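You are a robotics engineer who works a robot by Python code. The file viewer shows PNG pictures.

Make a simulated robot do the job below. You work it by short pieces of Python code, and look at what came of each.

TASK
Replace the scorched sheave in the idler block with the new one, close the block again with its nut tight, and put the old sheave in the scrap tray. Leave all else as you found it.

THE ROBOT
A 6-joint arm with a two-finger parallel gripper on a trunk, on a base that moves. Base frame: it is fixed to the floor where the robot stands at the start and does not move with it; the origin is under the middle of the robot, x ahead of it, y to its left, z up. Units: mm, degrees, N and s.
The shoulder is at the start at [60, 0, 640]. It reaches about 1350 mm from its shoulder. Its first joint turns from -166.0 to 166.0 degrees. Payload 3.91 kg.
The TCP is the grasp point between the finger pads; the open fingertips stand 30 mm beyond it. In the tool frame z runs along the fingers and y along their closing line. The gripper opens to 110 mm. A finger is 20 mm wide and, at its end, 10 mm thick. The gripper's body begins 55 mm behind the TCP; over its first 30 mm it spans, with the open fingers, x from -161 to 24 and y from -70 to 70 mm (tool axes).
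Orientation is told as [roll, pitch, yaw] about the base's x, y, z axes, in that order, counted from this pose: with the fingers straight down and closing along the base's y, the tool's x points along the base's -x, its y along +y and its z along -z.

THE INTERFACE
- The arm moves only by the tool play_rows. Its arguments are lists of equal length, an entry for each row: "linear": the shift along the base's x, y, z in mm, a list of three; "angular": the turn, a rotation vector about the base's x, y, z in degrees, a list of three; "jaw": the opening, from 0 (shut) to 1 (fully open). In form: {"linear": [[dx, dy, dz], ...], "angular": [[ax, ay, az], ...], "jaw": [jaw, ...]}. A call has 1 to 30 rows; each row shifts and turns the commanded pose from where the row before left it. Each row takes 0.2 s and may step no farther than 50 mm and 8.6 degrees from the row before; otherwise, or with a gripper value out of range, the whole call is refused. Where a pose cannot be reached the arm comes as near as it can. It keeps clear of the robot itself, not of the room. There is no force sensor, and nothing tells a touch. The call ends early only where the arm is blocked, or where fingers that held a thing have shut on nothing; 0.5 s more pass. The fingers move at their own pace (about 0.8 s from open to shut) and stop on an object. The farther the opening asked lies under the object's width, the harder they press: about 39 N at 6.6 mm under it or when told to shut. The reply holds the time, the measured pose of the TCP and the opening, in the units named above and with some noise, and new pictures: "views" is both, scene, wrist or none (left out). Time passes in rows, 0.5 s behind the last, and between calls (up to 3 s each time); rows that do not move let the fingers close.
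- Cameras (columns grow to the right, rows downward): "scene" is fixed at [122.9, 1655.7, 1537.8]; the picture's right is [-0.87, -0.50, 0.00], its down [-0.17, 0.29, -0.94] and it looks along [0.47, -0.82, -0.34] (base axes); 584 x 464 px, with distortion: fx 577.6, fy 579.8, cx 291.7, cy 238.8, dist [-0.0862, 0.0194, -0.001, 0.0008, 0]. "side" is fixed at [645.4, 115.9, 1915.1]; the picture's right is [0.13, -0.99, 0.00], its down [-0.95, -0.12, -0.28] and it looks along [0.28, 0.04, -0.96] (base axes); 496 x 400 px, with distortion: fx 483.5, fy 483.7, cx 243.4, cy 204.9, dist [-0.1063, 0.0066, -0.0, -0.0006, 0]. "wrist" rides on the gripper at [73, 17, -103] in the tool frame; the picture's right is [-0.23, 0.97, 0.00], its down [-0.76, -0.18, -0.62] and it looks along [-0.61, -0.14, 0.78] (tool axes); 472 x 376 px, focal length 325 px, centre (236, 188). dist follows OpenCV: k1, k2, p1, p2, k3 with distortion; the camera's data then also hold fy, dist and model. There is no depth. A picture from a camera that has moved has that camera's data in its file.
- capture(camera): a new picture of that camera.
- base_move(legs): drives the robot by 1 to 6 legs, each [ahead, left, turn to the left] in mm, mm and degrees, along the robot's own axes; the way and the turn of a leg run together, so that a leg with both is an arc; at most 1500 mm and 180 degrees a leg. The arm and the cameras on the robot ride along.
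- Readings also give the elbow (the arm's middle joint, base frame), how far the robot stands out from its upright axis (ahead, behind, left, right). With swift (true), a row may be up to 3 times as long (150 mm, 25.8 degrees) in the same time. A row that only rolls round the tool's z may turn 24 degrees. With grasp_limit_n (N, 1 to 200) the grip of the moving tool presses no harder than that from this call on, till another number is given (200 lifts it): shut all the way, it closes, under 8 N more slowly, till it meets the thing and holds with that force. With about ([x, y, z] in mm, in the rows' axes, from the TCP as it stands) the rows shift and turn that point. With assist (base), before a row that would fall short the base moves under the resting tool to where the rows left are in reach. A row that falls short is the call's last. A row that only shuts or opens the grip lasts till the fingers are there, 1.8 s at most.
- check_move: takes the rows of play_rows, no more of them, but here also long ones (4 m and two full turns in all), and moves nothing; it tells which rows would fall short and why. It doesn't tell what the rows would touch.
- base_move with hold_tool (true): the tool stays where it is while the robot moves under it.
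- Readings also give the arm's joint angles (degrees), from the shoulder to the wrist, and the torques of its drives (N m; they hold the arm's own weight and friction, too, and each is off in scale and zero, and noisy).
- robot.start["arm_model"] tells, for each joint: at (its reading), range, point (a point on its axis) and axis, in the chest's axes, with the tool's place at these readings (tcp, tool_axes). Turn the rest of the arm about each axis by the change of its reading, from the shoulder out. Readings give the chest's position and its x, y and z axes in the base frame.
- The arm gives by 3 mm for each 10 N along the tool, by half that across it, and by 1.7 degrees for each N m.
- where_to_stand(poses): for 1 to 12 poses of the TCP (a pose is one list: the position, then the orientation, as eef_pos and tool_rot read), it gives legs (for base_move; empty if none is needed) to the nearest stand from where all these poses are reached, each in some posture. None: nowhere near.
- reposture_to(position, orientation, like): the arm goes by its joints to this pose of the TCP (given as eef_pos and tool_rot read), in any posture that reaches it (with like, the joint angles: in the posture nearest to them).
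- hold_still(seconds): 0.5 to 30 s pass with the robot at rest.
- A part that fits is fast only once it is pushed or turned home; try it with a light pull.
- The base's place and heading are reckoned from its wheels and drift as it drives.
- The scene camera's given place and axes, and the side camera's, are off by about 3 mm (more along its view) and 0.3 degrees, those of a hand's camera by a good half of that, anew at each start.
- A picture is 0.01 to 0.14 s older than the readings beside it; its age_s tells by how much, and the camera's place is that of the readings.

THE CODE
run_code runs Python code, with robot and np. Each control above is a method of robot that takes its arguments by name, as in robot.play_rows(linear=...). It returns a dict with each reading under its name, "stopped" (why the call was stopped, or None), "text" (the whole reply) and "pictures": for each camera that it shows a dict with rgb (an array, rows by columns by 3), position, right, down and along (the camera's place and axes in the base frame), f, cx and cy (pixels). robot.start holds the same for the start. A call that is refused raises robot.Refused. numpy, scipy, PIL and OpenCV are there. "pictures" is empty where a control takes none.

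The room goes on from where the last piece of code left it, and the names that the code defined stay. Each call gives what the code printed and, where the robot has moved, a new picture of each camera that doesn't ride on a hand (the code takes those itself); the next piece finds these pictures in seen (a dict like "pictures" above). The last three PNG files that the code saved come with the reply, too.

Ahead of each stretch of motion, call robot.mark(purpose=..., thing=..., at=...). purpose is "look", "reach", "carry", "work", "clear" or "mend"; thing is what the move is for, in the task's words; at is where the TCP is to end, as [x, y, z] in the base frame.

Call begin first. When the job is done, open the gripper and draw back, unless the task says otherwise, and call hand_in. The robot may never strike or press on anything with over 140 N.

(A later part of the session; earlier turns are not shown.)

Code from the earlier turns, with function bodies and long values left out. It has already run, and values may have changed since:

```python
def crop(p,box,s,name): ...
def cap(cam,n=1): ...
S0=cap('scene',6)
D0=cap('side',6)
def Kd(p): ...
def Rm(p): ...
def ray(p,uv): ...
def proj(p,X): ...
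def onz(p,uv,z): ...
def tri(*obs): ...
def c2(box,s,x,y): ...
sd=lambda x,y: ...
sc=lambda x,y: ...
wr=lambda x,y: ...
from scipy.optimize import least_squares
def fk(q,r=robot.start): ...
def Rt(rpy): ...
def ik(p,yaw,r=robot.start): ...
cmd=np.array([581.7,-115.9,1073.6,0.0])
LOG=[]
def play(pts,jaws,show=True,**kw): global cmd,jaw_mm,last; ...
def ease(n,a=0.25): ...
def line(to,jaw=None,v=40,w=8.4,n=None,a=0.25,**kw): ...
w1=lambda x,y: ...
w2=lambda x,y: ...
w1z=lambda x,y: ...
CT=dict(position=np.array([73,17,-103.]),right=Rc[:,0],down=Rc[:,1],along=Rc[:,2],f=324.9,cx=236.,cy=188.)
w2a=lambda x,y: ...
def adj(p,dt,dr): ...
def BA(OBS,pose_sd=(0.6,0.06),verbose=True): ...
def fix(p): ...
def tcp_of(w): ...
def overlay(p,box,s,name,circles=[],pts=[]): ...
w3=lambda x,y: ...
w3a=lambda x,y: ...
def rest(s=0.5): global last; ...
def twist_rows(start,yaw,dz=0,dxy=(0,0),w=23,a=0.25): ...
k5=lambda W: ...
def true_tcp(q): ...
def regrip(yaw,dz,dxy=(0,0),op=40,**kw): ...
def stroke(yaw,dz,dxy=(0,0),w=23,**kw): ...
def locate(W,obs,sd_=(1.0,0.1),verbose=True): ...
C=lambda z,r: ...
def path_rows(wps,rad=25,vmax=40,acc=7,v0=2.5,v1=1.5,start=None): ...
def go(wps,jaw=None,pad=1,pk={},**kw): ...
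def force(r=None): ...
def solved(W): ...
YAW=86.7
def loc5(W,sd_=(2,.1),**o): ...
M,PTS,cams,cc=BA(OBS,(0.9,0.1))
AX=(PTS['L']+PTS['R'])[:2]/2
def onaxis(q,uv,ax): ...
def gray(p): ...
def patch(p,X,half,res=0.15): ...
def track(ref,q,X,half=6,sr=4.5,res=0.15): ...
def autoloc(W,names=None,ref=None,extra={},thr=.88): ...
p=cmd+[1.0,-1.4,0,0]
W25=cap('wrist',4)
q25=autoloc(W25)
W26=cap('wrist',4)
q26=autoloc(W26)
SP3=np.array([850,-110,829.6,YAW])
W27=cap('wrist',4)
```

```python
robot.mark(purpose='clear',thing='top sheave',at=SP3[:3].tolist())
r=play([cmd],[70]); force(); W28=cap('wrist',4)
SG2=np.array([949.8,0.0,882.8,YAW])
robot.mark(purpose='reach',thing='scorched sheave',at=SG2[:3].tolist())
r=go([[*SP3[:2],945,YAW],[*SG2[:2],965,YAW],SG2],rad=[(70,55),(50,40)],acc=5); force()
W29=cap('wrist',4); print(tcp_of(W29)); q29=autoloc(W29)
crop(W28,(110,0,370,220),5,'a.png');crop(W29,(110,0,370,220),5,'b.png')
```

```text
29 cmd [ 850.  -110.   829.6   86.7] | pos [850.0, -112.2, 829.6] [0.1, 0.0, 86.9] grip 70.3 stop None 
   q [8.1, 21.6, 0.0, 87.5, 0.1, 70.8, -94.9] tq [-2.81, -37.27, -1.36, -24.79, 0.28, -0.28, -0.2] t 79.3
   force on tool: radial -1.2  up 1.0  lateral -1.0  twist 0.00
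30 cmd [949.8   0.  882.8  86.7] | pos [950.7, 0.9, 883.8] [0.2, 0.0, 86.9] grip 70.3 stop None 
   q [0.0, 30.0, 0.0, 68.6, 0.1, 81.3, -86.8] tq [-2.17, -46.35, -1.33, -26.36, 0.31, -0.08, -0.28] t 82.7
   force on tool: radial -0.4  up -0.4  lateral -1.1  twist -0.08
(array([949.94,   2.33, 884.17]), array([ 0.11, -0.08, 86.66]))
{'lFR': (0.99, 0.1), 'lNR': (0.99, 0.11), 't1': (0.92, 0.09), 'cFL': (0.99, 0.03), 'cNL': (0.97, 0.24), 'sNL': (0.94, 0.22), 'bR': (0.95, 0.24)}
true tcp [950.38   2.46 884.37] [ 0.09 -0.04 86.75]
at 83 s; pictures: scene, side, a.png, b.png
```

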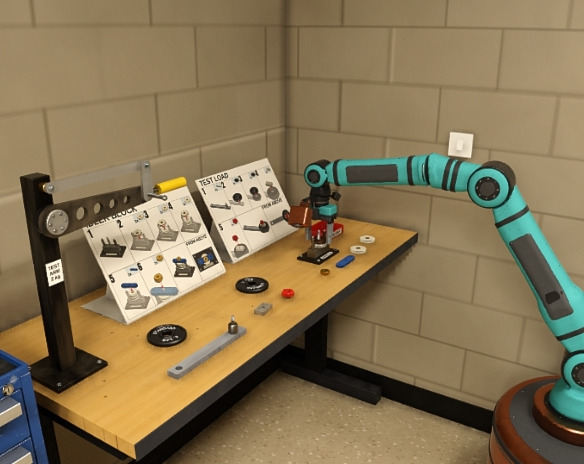

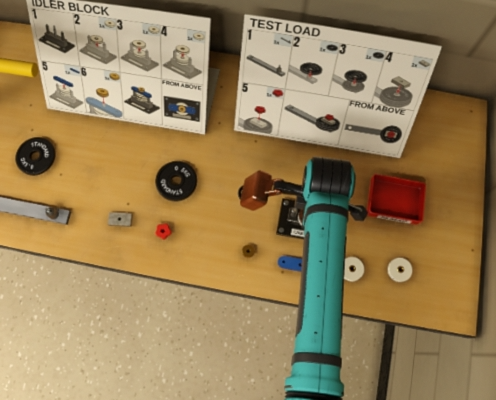

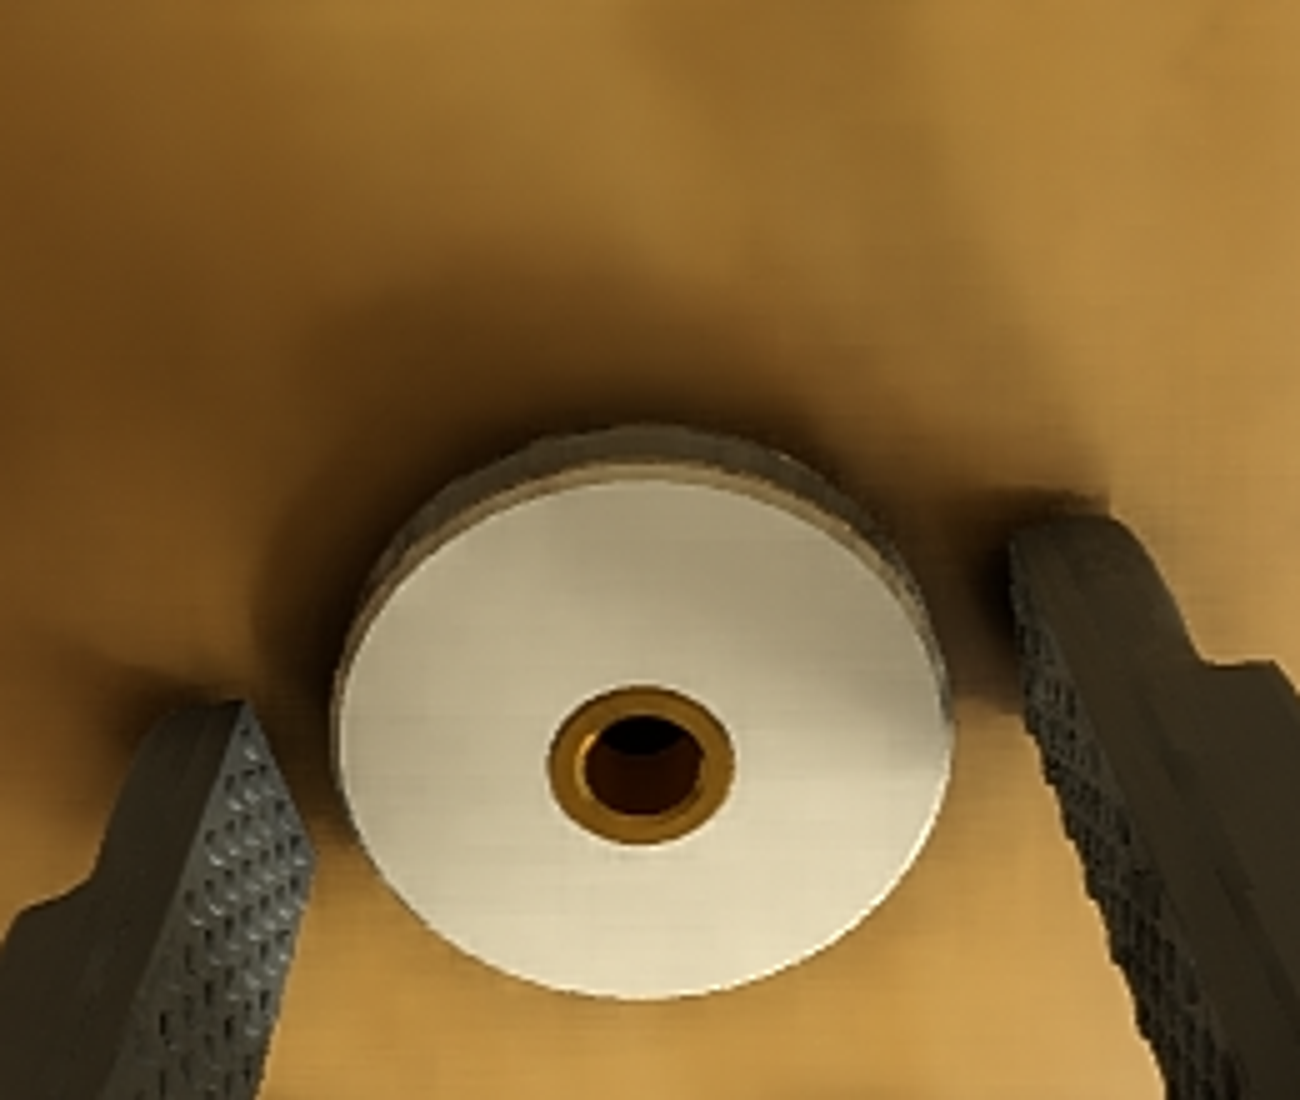

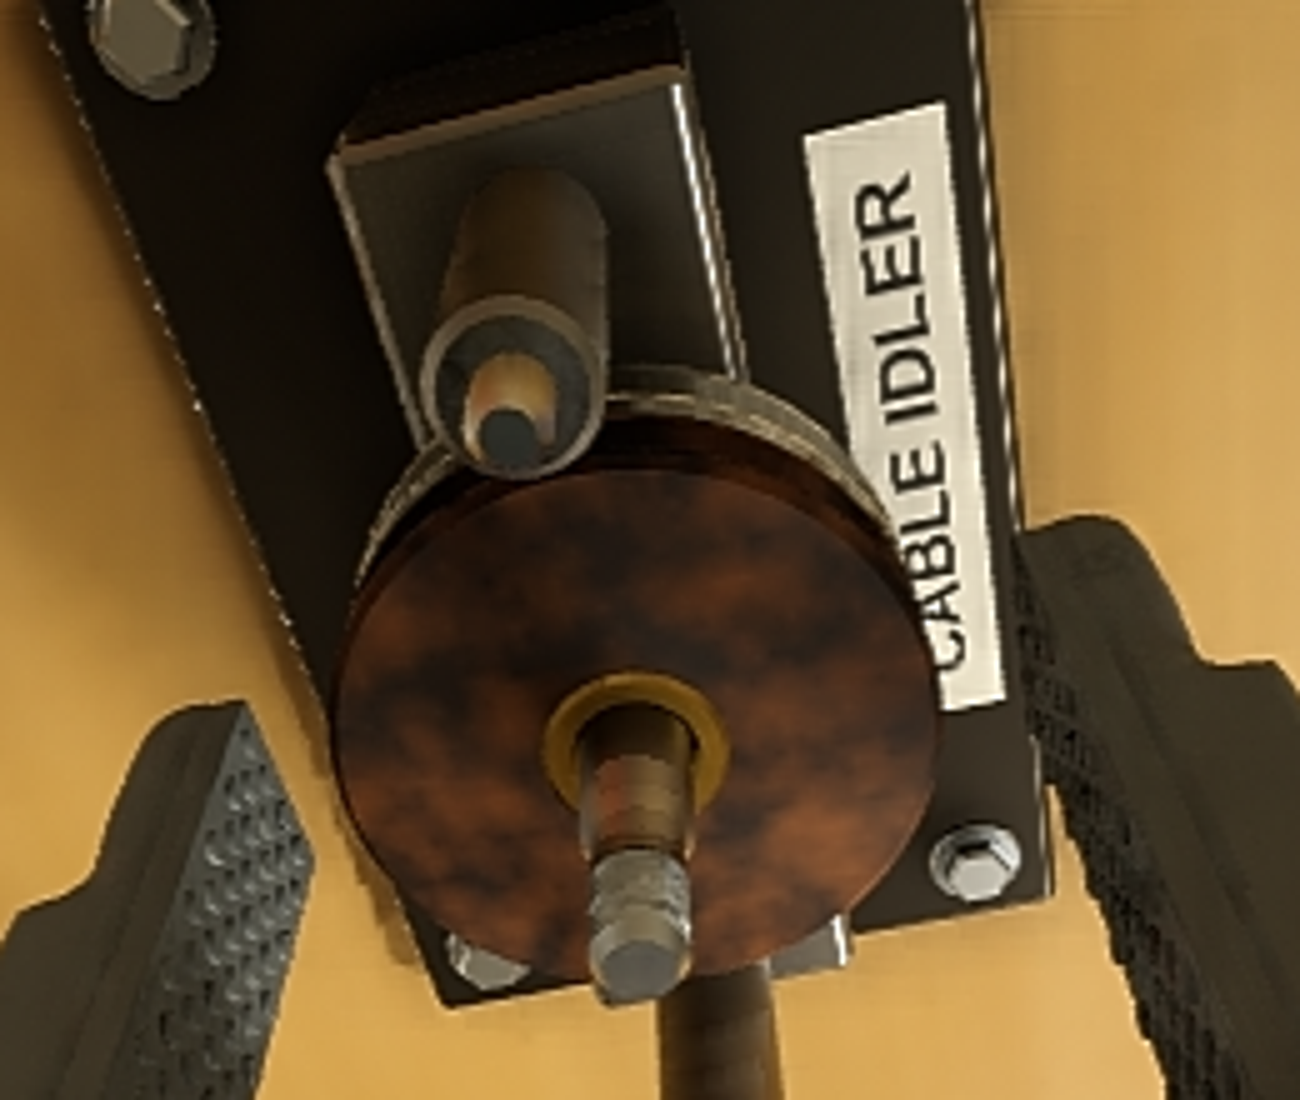

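```python
print('bush',onaxis(q29,k5(W29)(637,753)[1],AX))
qD=[q for c,q in zip(cams,cc) if c is D0][0]; qS=[q for c,q in zip(cams,cc) if c is S0][0]
for a,b in [((800,100),(245,240)),((1160,165),(445,125)),((1135,430),(705,180))]: print(tri((qD,sd(*a)[1]),(qS,sc(*b)[1])))
cs=np.array([onz(qD,sd(*a)[1],833) for a in [(800,100),(1160,165),(1135,430),(770,362)]]); print(cs,cs.mean(0))
print('floor corners',[onz(qD,sd(*a)[1],803) for a in [(800,143),(1120,200)]])
p=cmd+[0,-0.7,-1.0,0]
r=play([p,p],[62,0]); force()
W30=cap('wrist',4); q30=autoloc(W30)
crop(W30,(110,0,370,220),5,'a.png')
```

```text
bush [950.19   1.41 864.18]
(array([1080.4, -144.3,  830.8]), [0.5, 0.5])
(array([1073.1, -269.5,  833.5]), [0.0, 0.0])
(array([ 977.8, -263.5,  832.2]), [0.3, 0.3])
[[1080.03 -143.63  833.  ]
 [1073.28 -269.68  833.  ]
 [ 977.84 -263.11  833.  ]
 [ 985.43 -138.32  833.  ]] [1029.14 -203.68  833.  ]
floor corners [array([1076.06, -151.64,  803.  ]), array([1070.18, -266.26,  803.  ])]
31 cmd [949.8  -0.7 881.8  86.7] | pos [950.8, 0.4, 883.6] [-0.1, 0.1, 86.9] grip 54.5 stop None 
   q [0.0, 29.9, 0.0, 68.7, -0.1, 81.0, -86.8] tq [-0.05, -44.93, -1.75, -26.62, -0.19, 0.22, -0.3] t 83.7
   force on tool: radial 0.3  up -0.2  lateral 1.0  twist -0.10
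{'lFR': (0.99, 0.24), 'lNR': (0.98, 0.09), 't1': (0.91, 0.08), 'cFL': (0.99, 0.08), 'bR': (0.97, 0.04)}
true tcp [950.6    1.88 884.07] [-0.05  0.19 86.75]
at 84 s; pictures: scene, side, a.png
```

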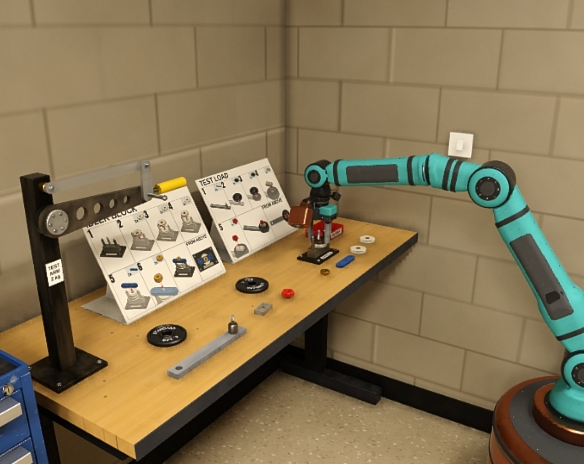

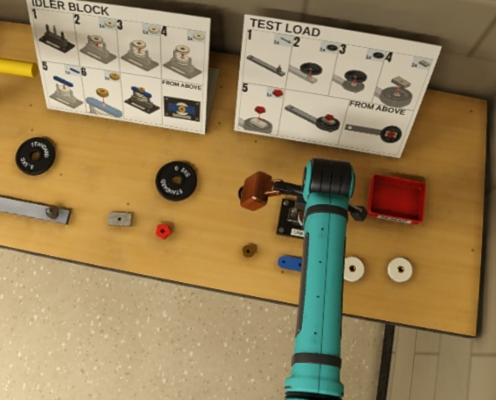

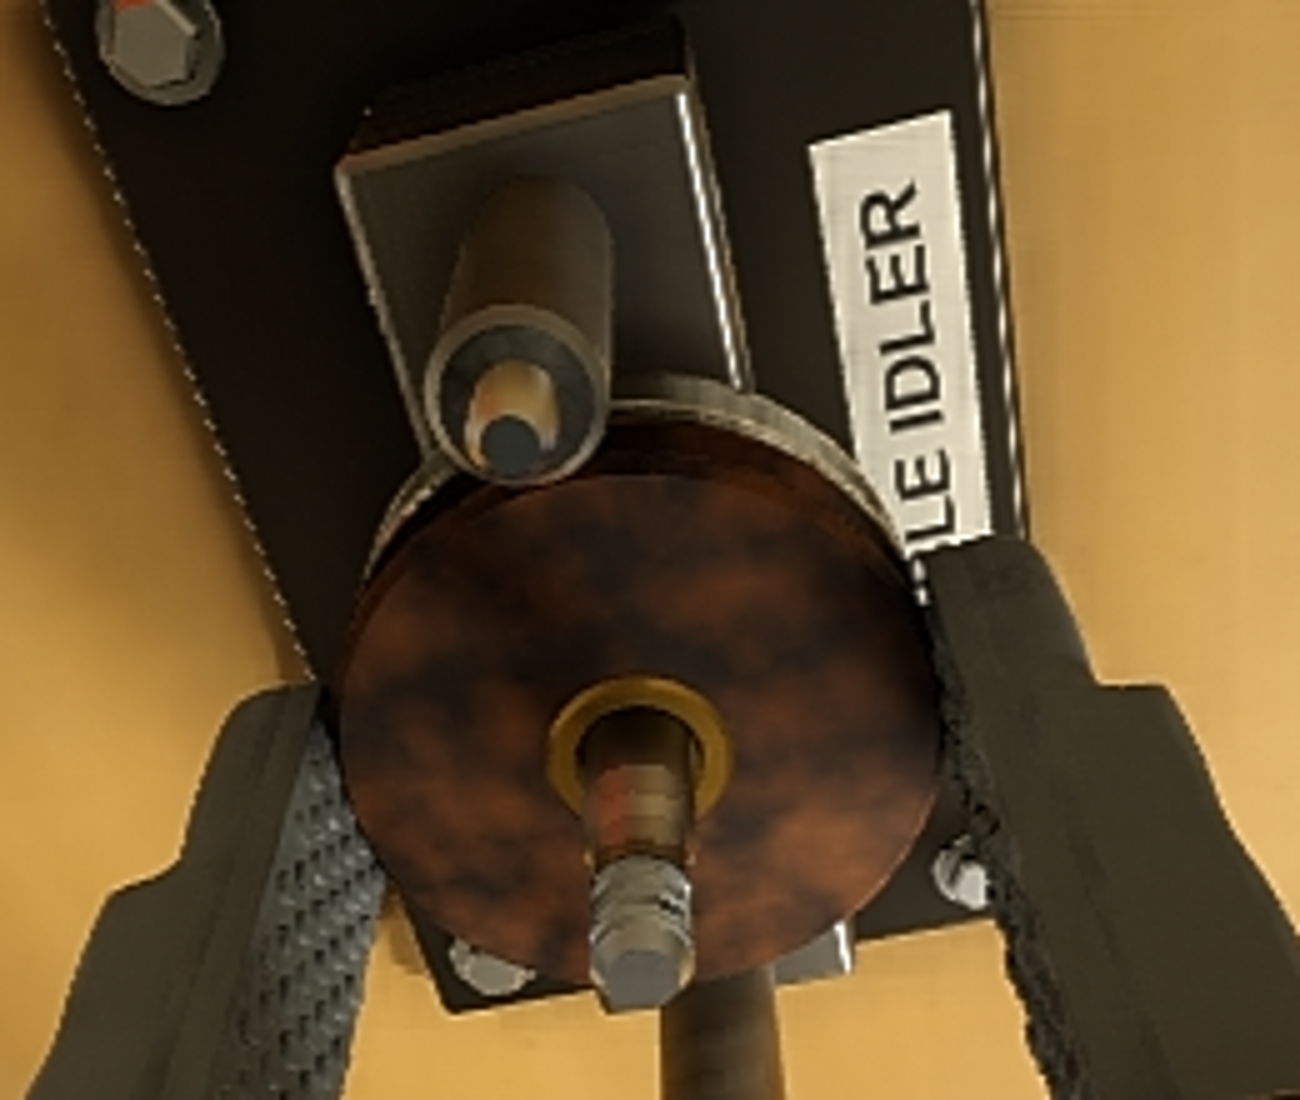

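```python
TR=np.array([1029,-204.5,833.5,148])
robot.mark(purpose='carry',thing='scorched sheave to the scrap tray',at=TR[:3].tolist())
rows=path_rows([[cmd[0]+.2,cmd[1]+.5,965,YAW],[*TR[:2],935,148],TR],rad=[(28,50),(55,55)],acc=4,v0=1.5); print(len(rows))
d=np.diff(np.vstack([cmd,rows]),axis=0); chk=robot.check_move(linear=d[:,:3].tolist(),angular=[[0,0,a] for a in d[:,3]],jaw=[0]*len(d))['text']; print(chk)
if 'every row' in chk:
    r=play(np.vstack([rows,rows[-1]]),[0]*(len(rows)+1)); force()
    W31=cap('wrist',4); print(tcp_of(W31))
    crop(W31,(0,0,472,300),3,'a.png')
```

```text
21
every row is in reach
32 cmd [1029.  -204.5  833.5  148. ] | pos [1028.0, -204.6, 835.5] [-0.1, -0.1, 148.1] grip 54.5 stop None 
   q [12.0, 42.6, 0.0, 52.1, 0.2, 85.1, -160.1] tq [-2.42, -51.1, -1.28, -24.81, 0.12, -0.07, -0.14] t 88.3
   force on tool: radial -0.6  up 3.3  lateral -0.3  twist 0.06
(array([1029.86, -203.31,  836.82]), array([ -0.09,  -0.15, 147.88]))
at 88 s; pictures: scene, side, a.png
```

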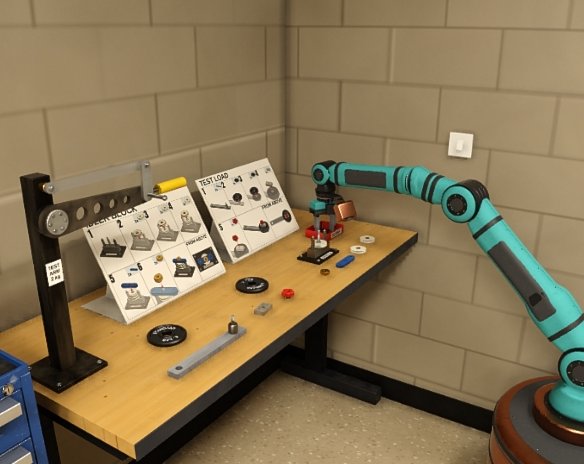

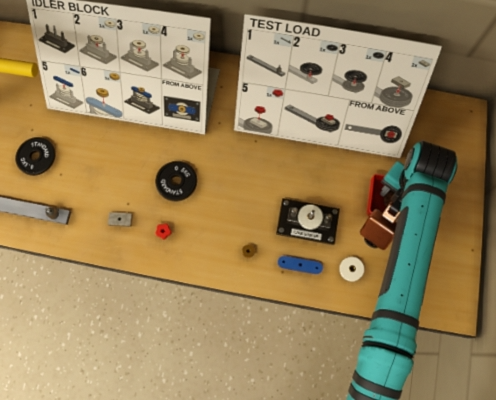

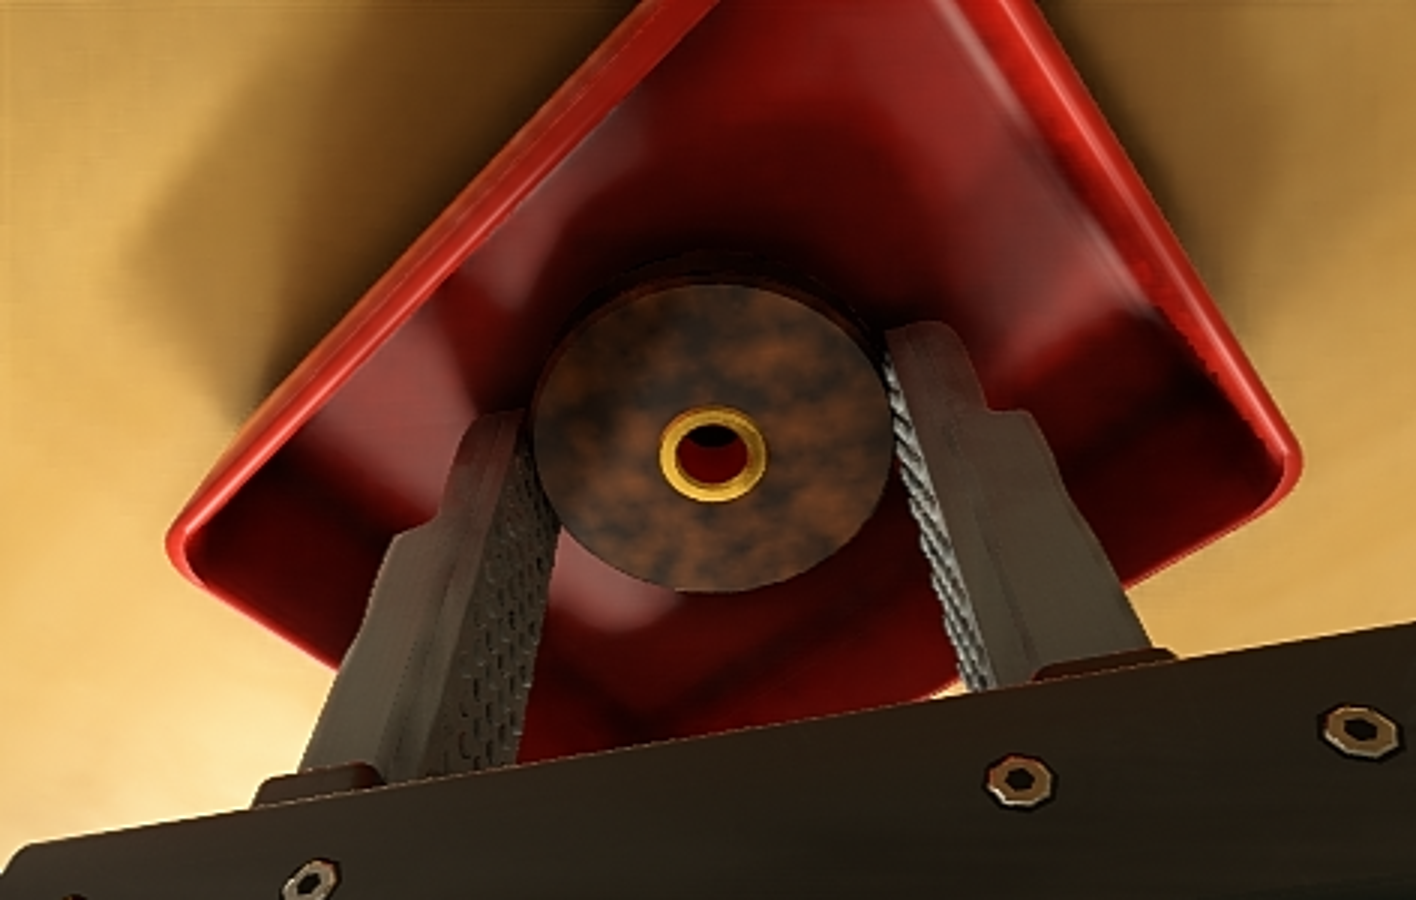

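```python
robot.mark(purpose='clear',thing='scorched sheave',at=TR[:3].tolist())
r=play([cmd],[68]); force()
NG=np.array([862.3,-224.0,830.6,117])
robot.mark(purpose='reach',thing='new sheave',at=NG[:3].tolist())
r=go([[*TR[:2],920,148],[*NG[:2],905,117],NG],rad=[(48,60),(70,55)],acc=5); force()
W32=cap('wrist',4); print(tcp_of(W32))
crop(W32,(110,0,370,220),5,'a.png')
```

```text
33 cmd [1029.  -204.5  833.5  148. ] | pos [1028.9, -204.0, 835.0] [-0.1, -0.2, 148.0] grip 68.4 stop None 
   q [11.9, 42.6, 0.0, 52.1, 0.1, 85.2, -160.0] tq [-2.18, -54.18, -1.06, -26.71, 0.21, 0.06, -0.21] t 89.6
   force on tool: radial -0.2  up -0.0  lateral -0.7  twist -0.01
34 cmd [ 862.3 -224.   830.6  117. ] | pos [861.0, -222.6, 831.2] [0.3, -0.2, 116.7] grip 68.4 stop None 
   q [15.6, 24.9, 0.0, 82.2, 0.0, 72.9, -132.4] tq [-2.18, -42.02, -1.36, -26.07, 0.3, 0.11, -0.22] t 92.9
   force on tool: radial 0.3  up -1.5  lateral -1.1  twist -0.02
(array([ 863.17, -221.47,  830.74]), array([  0.29,  -0.25, 116.66]))
at 93 s; pictures: scene, side, a.png
```

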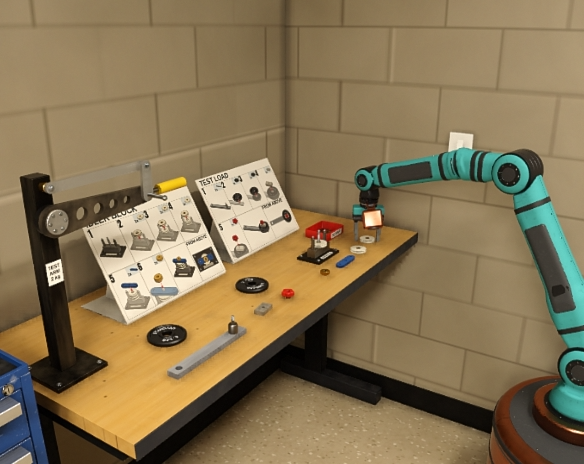

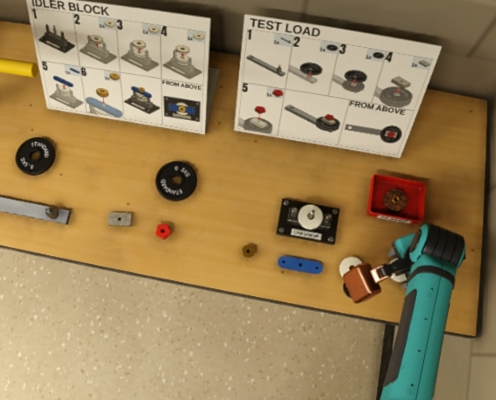

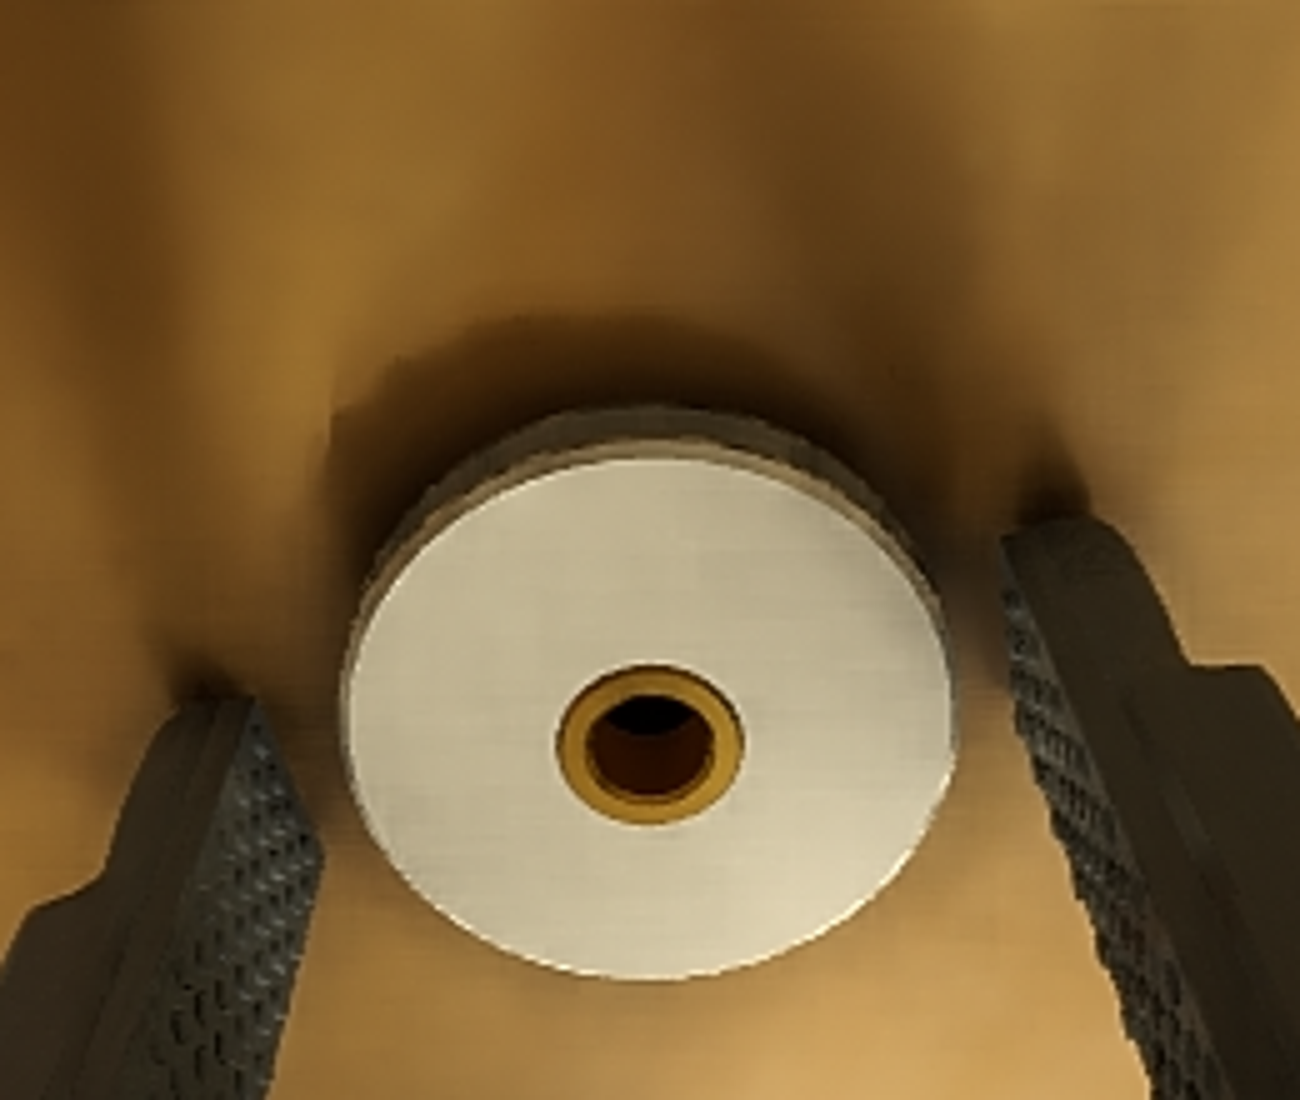

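```python
from scipy.ndimage import map_coordinates, gaussian_filter1d
def toolcam(W): return dict(fix(CT),rgb=W['rgb'])
def edges(p,c,rad,angs,sign,span=1.5,ch=2):
    im=p['rgb'][:,:,ch].astype(float); out=[]; ds=np.arange(-span,span+1e-6,.05)
    for a in np.radians(angs):
        X=np.array(c)+np.outer(rad+ds,[np.cos(a),np.sin(a),0]); uv=proj(p,X)
        v=map_coordinates(im,[uv[:,1],uv[:,0]],order=1); g=gaussian_filter1d(v,4,order=1,mode='nearest')
        g=g*sign if sign else abs(g); out.append(uv[np.argmax(g)])
    return np.array(out)
def fit_sheave(W,uv0,z0=18.7,radii=None,fixz=False):
    p=toolcam(W); c=onz(p,k5(W)(*uv0)[1],z0); rr=np.array(radii if radii is not None else [8.35,27.2])
    A2=np.r_[np.arange(-65,66,3),np.arange(115,246,3)]
    for it in range(2):
        E=[edges(p,c,rr[0],np.arange(0,360,6),1),edges(p,c,rr[1],A2,-1,1.2)]
        def f(x):
            cc_=np.r_[x[:2],z0] if fixz else x[:3]; r_=x[2:4] if fixz else rr
            return np.concatenate([[np.linalg.norm(onz(p,u,cc_[2])[:2]-cc_[:2])-r_[i] for u in E[i]] for i in range(2)])
        s=least_squares(f,np.r_[c[:2],rr] if fixz else c,loss='soft_l1',f_scale=.15)
        if fixz: c=np.r_[s.x[:2],z0]; rr=s.x[2:]
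        else: c=s.x
    print('in tool',c,rr,'rms',np.std(s.fun).round(2)); return c,rr
cref,RAD=fit_sheave(W26,(640,765),fixz=True)
fit_sheave(W27,(640,765),radii=RAD); fit_sheave(W28,(641,765),radii=RAD)
c,_=fit_sheave(W32,(650,745),radii=RAD)
print(Rt([0,0,cmd[3]])@(c*[1,1,0]))
```

```text
in tool [ 0.35  0.35 18.7 ] [ 8.35 27.09] rms 0.38
in tool [ 0.39  0.36 18.68] [ 8.35 27.09] rms 0.39
in tool [ 0.13  0.34 18.75] [ 8.35 27.09] rms 0.14
in tool [ 1.34  1.41 19.93] [ 8.35 27.09] rms 0.16
[-0.65 -1.83  0.  ]
at 93 s; pictures: none, as the robot has not moved
```

```python
p=cmd+[-0.5,-1.4,-0.5,0]
r=play([p,p],[62,0]); force()
W33=cap('wrist',4); c,_=fit_sheave(W33,(641,760),radii=RAD)
robot.mark(purpose='carry',thing='new sheave onto the axle of the idler block',at=[950.2,1,883])
r=go([[*cmd[:2],955,117],[949.9,-0.3,975,YAW],[949.9,-0.3,930,YAW]],rad=[(90,60),(60,38)],acc=5,pad=2); force()
W34=cap('wrist',4); print(tcp_of(W34)); q34=autoloc(W34); c,_=fit_sheave(W34,(641,760),radii=RAD)
def tool2w(q,c):
    t,e=true_tcp(q); return t+Rt(e)@np.array(c)
print('sheave bottom centre',tool2w(q34,c+[0,0,12]),'ref on axle',tool2w(q25,cref+[0,0,6]),tool2w(q26,cref+[0,0,6]),AX)
crop(W34,(110,0,370,220),5,'a.png')
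```

```text
35 cmd [ 861.8 -225.4  830.1  117. ] | pos [862.2, -225.0, 830.9] [0.2, 0.1, 116.8] grip 54.1 stop None 
   q [15.6, 24.9, 0.0, 82.3, 0.0, 72.6, -132.5] tq [-2.63, -40.29, -1.25, -24.91, 0.29, 0.05, -0.23] t 93.9
   force on tool: radial 0.0  up 0.7  lateral -1.0  twist -0.03
in tool [ 0.8   0.14 19.9 ] [ 8.35 27.09] rms 0.2
36 cmd [949.9  -0.3 930.   86.7] | pos [950.6, 1.2, 930.8] [-0.2, 0.0, 86.9] grip 54.1 stop None 
   q [-0.1, 29.7, 0.0, 64.2, 0.0, 85.6, -86.7] tq [-1.17, -44.98, -1.39, -26.56, 0.22, -0.1, -0.25] t 98.3
   force on tool: radial -0.8  up 0.3  lateral -0.7  twist -0.05
(array([950.39,   2.64, 931.54]), array([-0.25,  0.02, 86.72]))
{'lFR': (0.99, 0.03), 'lNL': (0.96, 0.11), 't1': (0.98, 0.04), 't2': (0.99, 0.05), 'bR': (0.97, 0.03)}
true tcp [950.38   3.52 930.63] [-0.24  0.02 86.72]
in tool [ 0.9   0.22 19.84] [ 8.35 27.09] rms 0.28
sheave bottom centre [950.25   2.61 898.79] ref on axle [950.16   1.24 869.97] [949.85   0.14 887.8 ] [950.33   1.37]
at 98 s; pictures: scene, side, a.png
```

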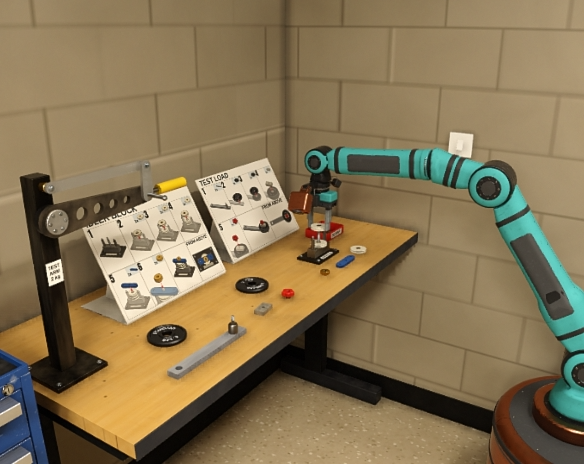

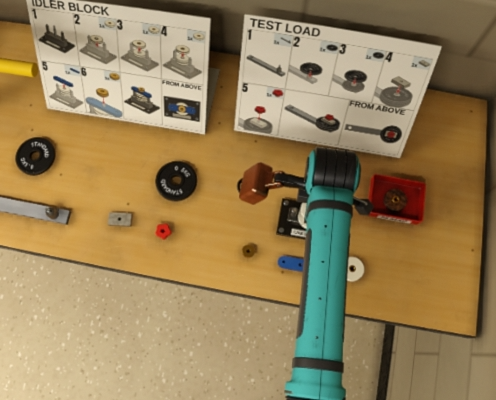

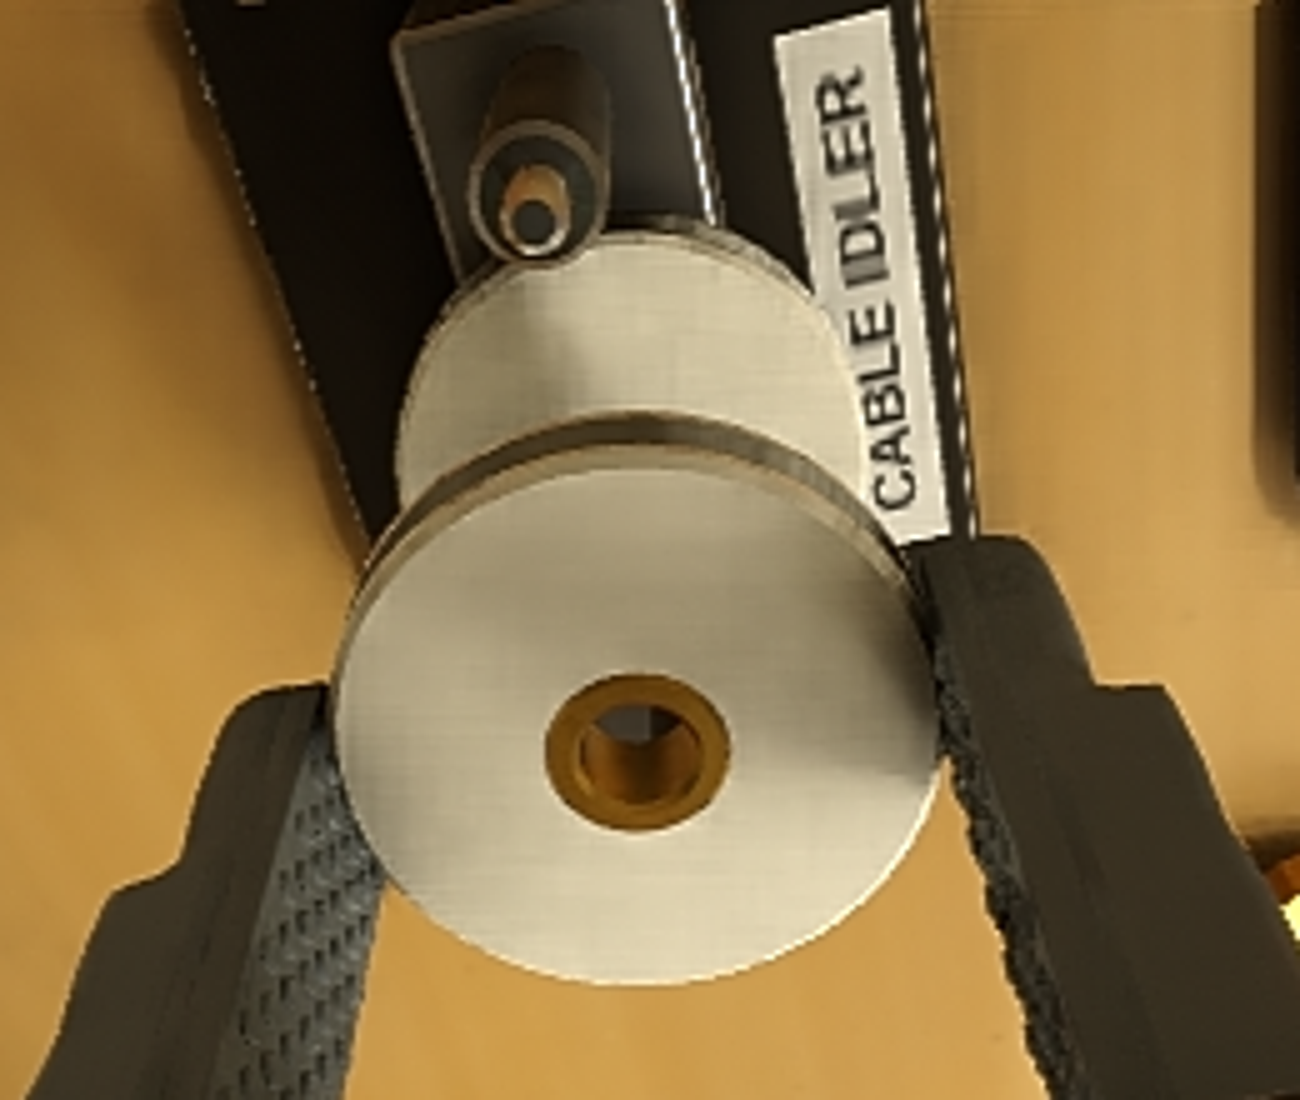

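```python
r=go([[949.9,-1.5,927.5,YAW],[949.9,-1.5,912,YAW]],rad=2,vmax=6,acc=3,v0=1.2); force()
W35=cap('wrist',4); q35=autoloc(W35); c,_=fit_sheave(W35,(641,752),radii=RAD)
print('sheave bottom centre',tool2w(q35,c+[0,0,12]),AX)
crop(W35,(110,0,370,220),5,'a.png')
```

```text
37 cmd [949.9  -1.5 912.   86.7] | pos [948.6, -1.0, 914.0] [-0.4, -0.2, 86.8] grip 54.1 stop None 
   q [0.1, 29.5, 0.0, 66.3, 0.2, 83.6, -86.9] tq [0.57, -45.99, -1.56, -24.99, -0.24, 1.03, -0.22] t 99.7
   force on tool: radial 4.3  up 0.6  lateral 1.3  twist -0.02
{'lFR': (1.0, 0.08), 'lNR': (0.99, 0.08), 't1': (0.89, 0.05), 't2': (0.96, 0.02), 'bR': (0.92, 0.19)}
true tcp [949.1    2.37 913.69] [-0.31 -0.02 86.74]
in tool [ 1.6   0.37 18.94] [ 8.35 27.09] rms 0.43
sheave bottom centre [948.81   0.8  882.74] [950.33   1.37]
at 100 s; pictures: scene, side, a.png
```

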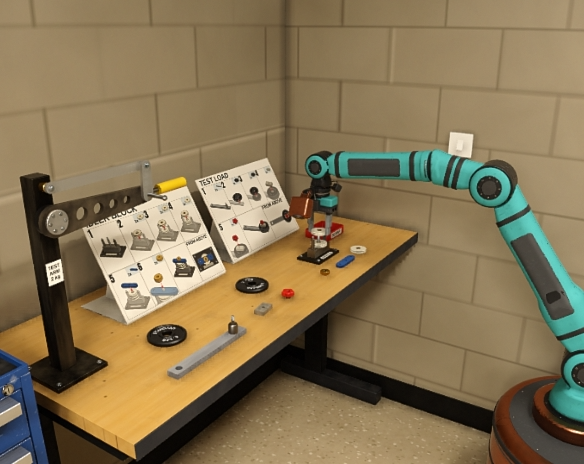

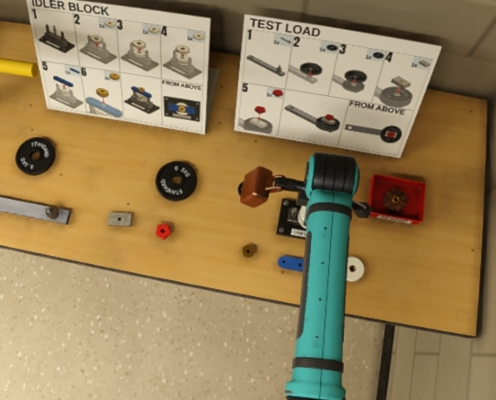

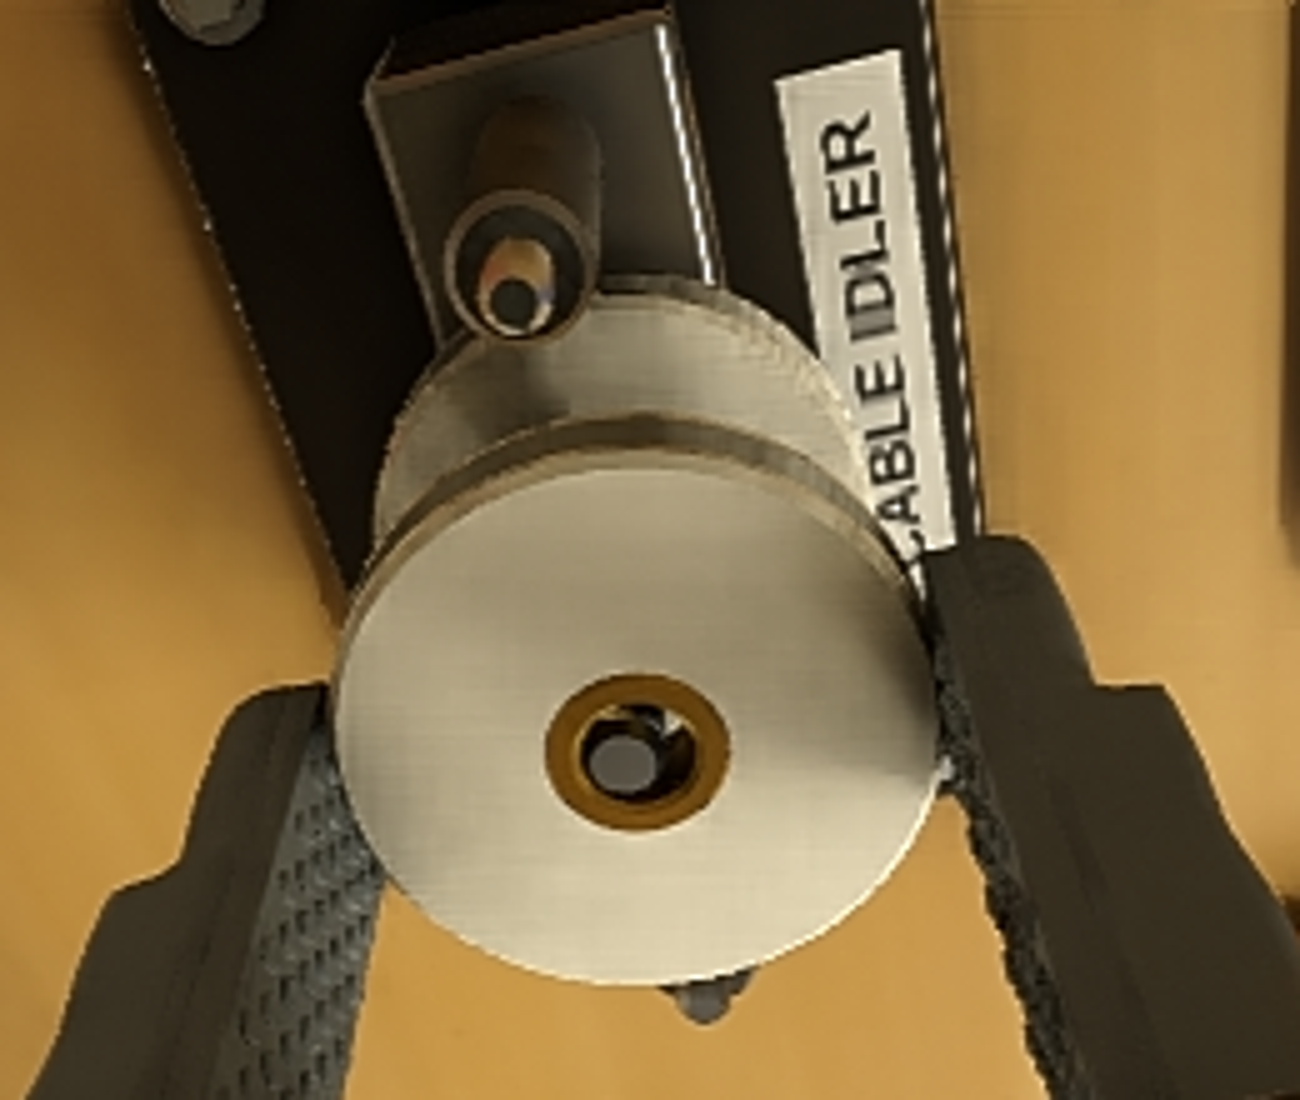

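```python
r=go([[951.4,-1.5,911,YAW],[951.4,-1.5,903,YAW]],rad=1,vmax=3,acc=2,v0=1.2); force()
W36=cap('wrist',4); q36=autoloc(W36); cN=np.array([.85,.2,19.9])
print('sheave bottom centre',tool2w(q36,cN+[0,0,12]),AX)
crop(W36,(110,0,370,220),5,'a.png')
```

```text
38 cmd [951.4  -1.5 903.   86.7] | pos [951.3, -0.8, 903.6] [0.1, -0.2, 86.9] grip 54.1 stop None 
   q [0.1, 29.9, 0.0, 66.7, 0.3, 83.1, -86.9] tq [1.86, -44.49, -0.98, -27.76, -0.58, -0.97, -0.21] t 100.9
   force on tool: radial -4.6  up -0.3  lateral 2.7  twist -0.01
{'lFR': (0.99, 0.21), 'lNR': (0.97, 0.1), 't1': (0.89, 0.15), 'bR': (0.97, 0.2), 'pR': (0.9, 0.24)}
true tcp [951.     2.57 904.07] [-0.06 -0.17 86.76]
sheave bottom centre [950.79   1.83 872.16] [950.33   1.37]
at 101 s; pictures: scene, side, a.png
```

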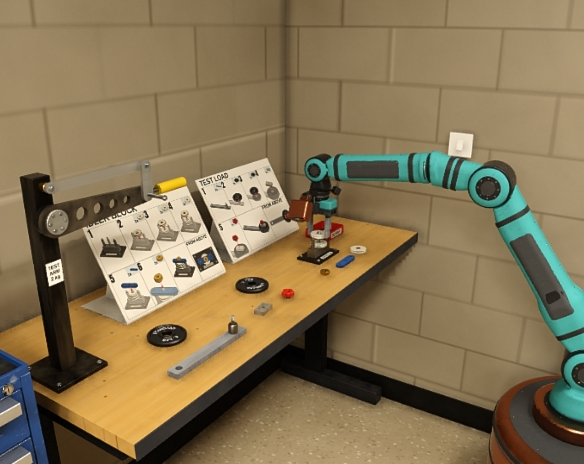

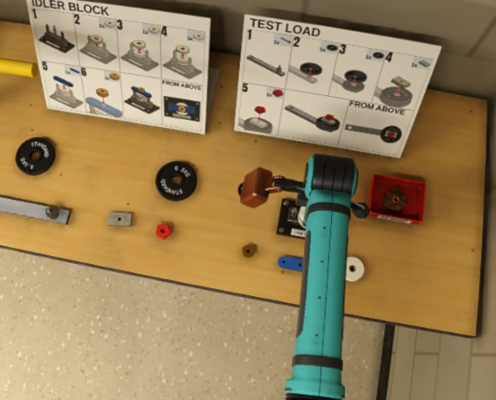

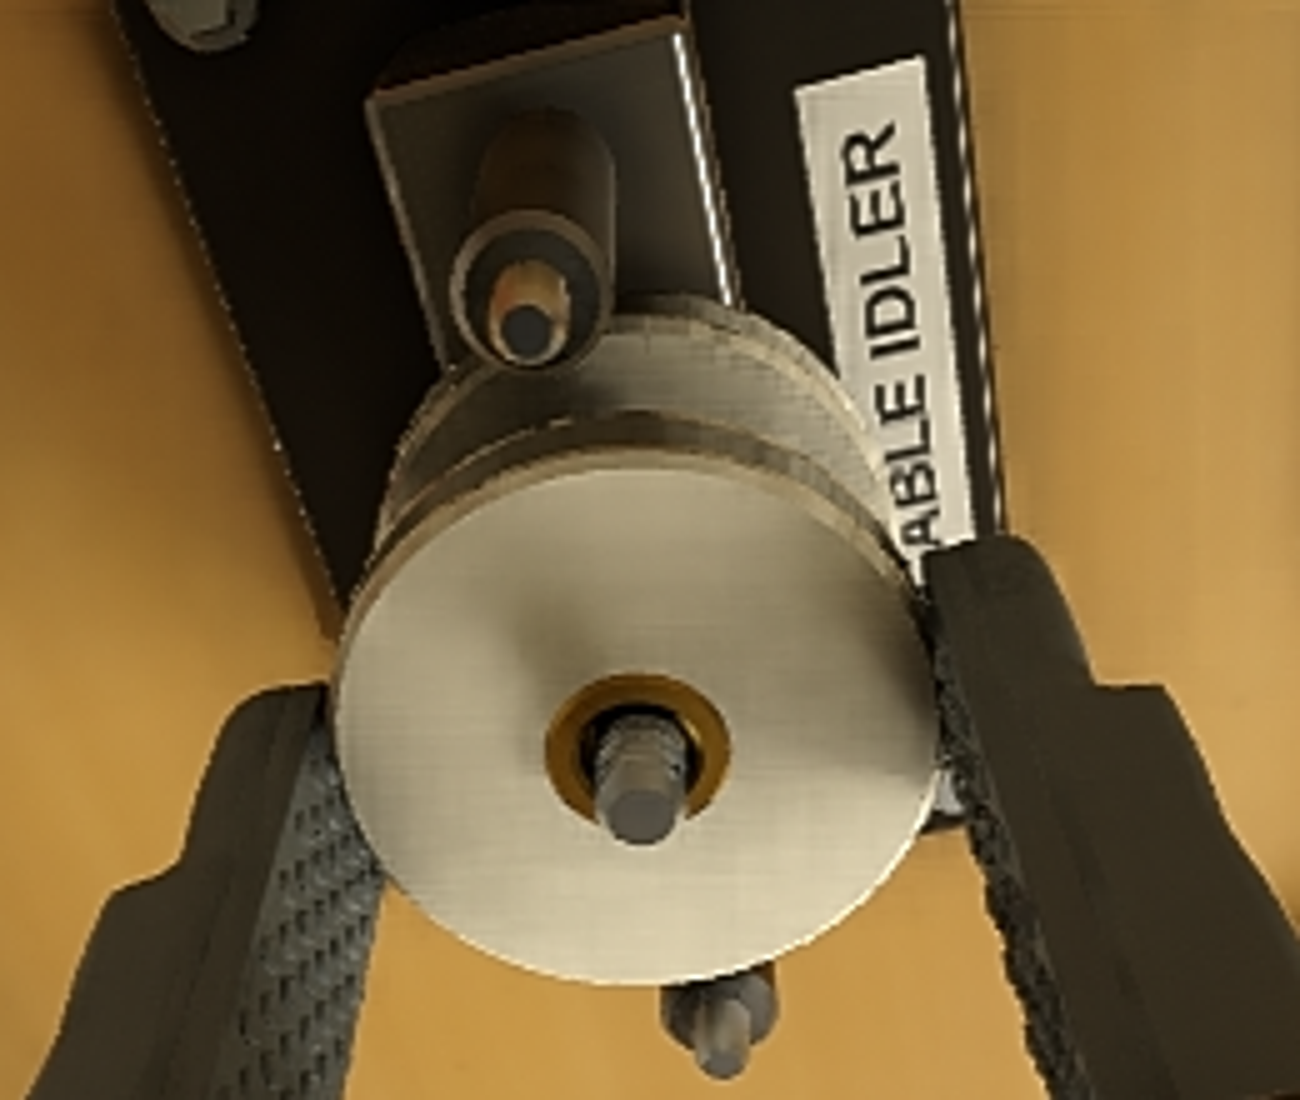

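```python
r=go([[950.6,-1.0,898,YAW],[950.5,-1.0,881.3,YAW]],rad=2,vmax=7,acc=3,v0=1.5); force()
W37=cap('wrist',4); q37=autoloc(W37)
print('sheave bottom centre',tool2w(q37,cN+[0,0,12]),AX)
crop(W37,(110,0,370,220),5,'a.png')
```

```text
39 cmd [950.5  -1.  881.3  86.7] | pos [949.1, -1.1, 883.8] [-0.3, -0.2, 86.8] grip 54.1 stop None 
   q [0.1, 29.8, 0.0, 68.9, 0.3, 80.7, -87.0] tq [1.93, -44.94, -1.37, -25.68, -0.7, -0.04, -0.29] t 102.1
   force on tool: radial -0.3  up 0.9  lateral 3.3  twist -0.09
{'lFR': (0.99, 0.02), 'lNR': (0.98, 0.03), 't1': (0.92, 0.04), 'cFL': (0.99, 0.14), 'bR': (0.95, 0.08)}
true tcp [950.47   2.47 884.18] [-0.27 -0.19 86.69]
sheave bottom centre [950.38   1.73 852.28] [950.33   1.37]
at 102 s; pictures: scene, side, a.png
```

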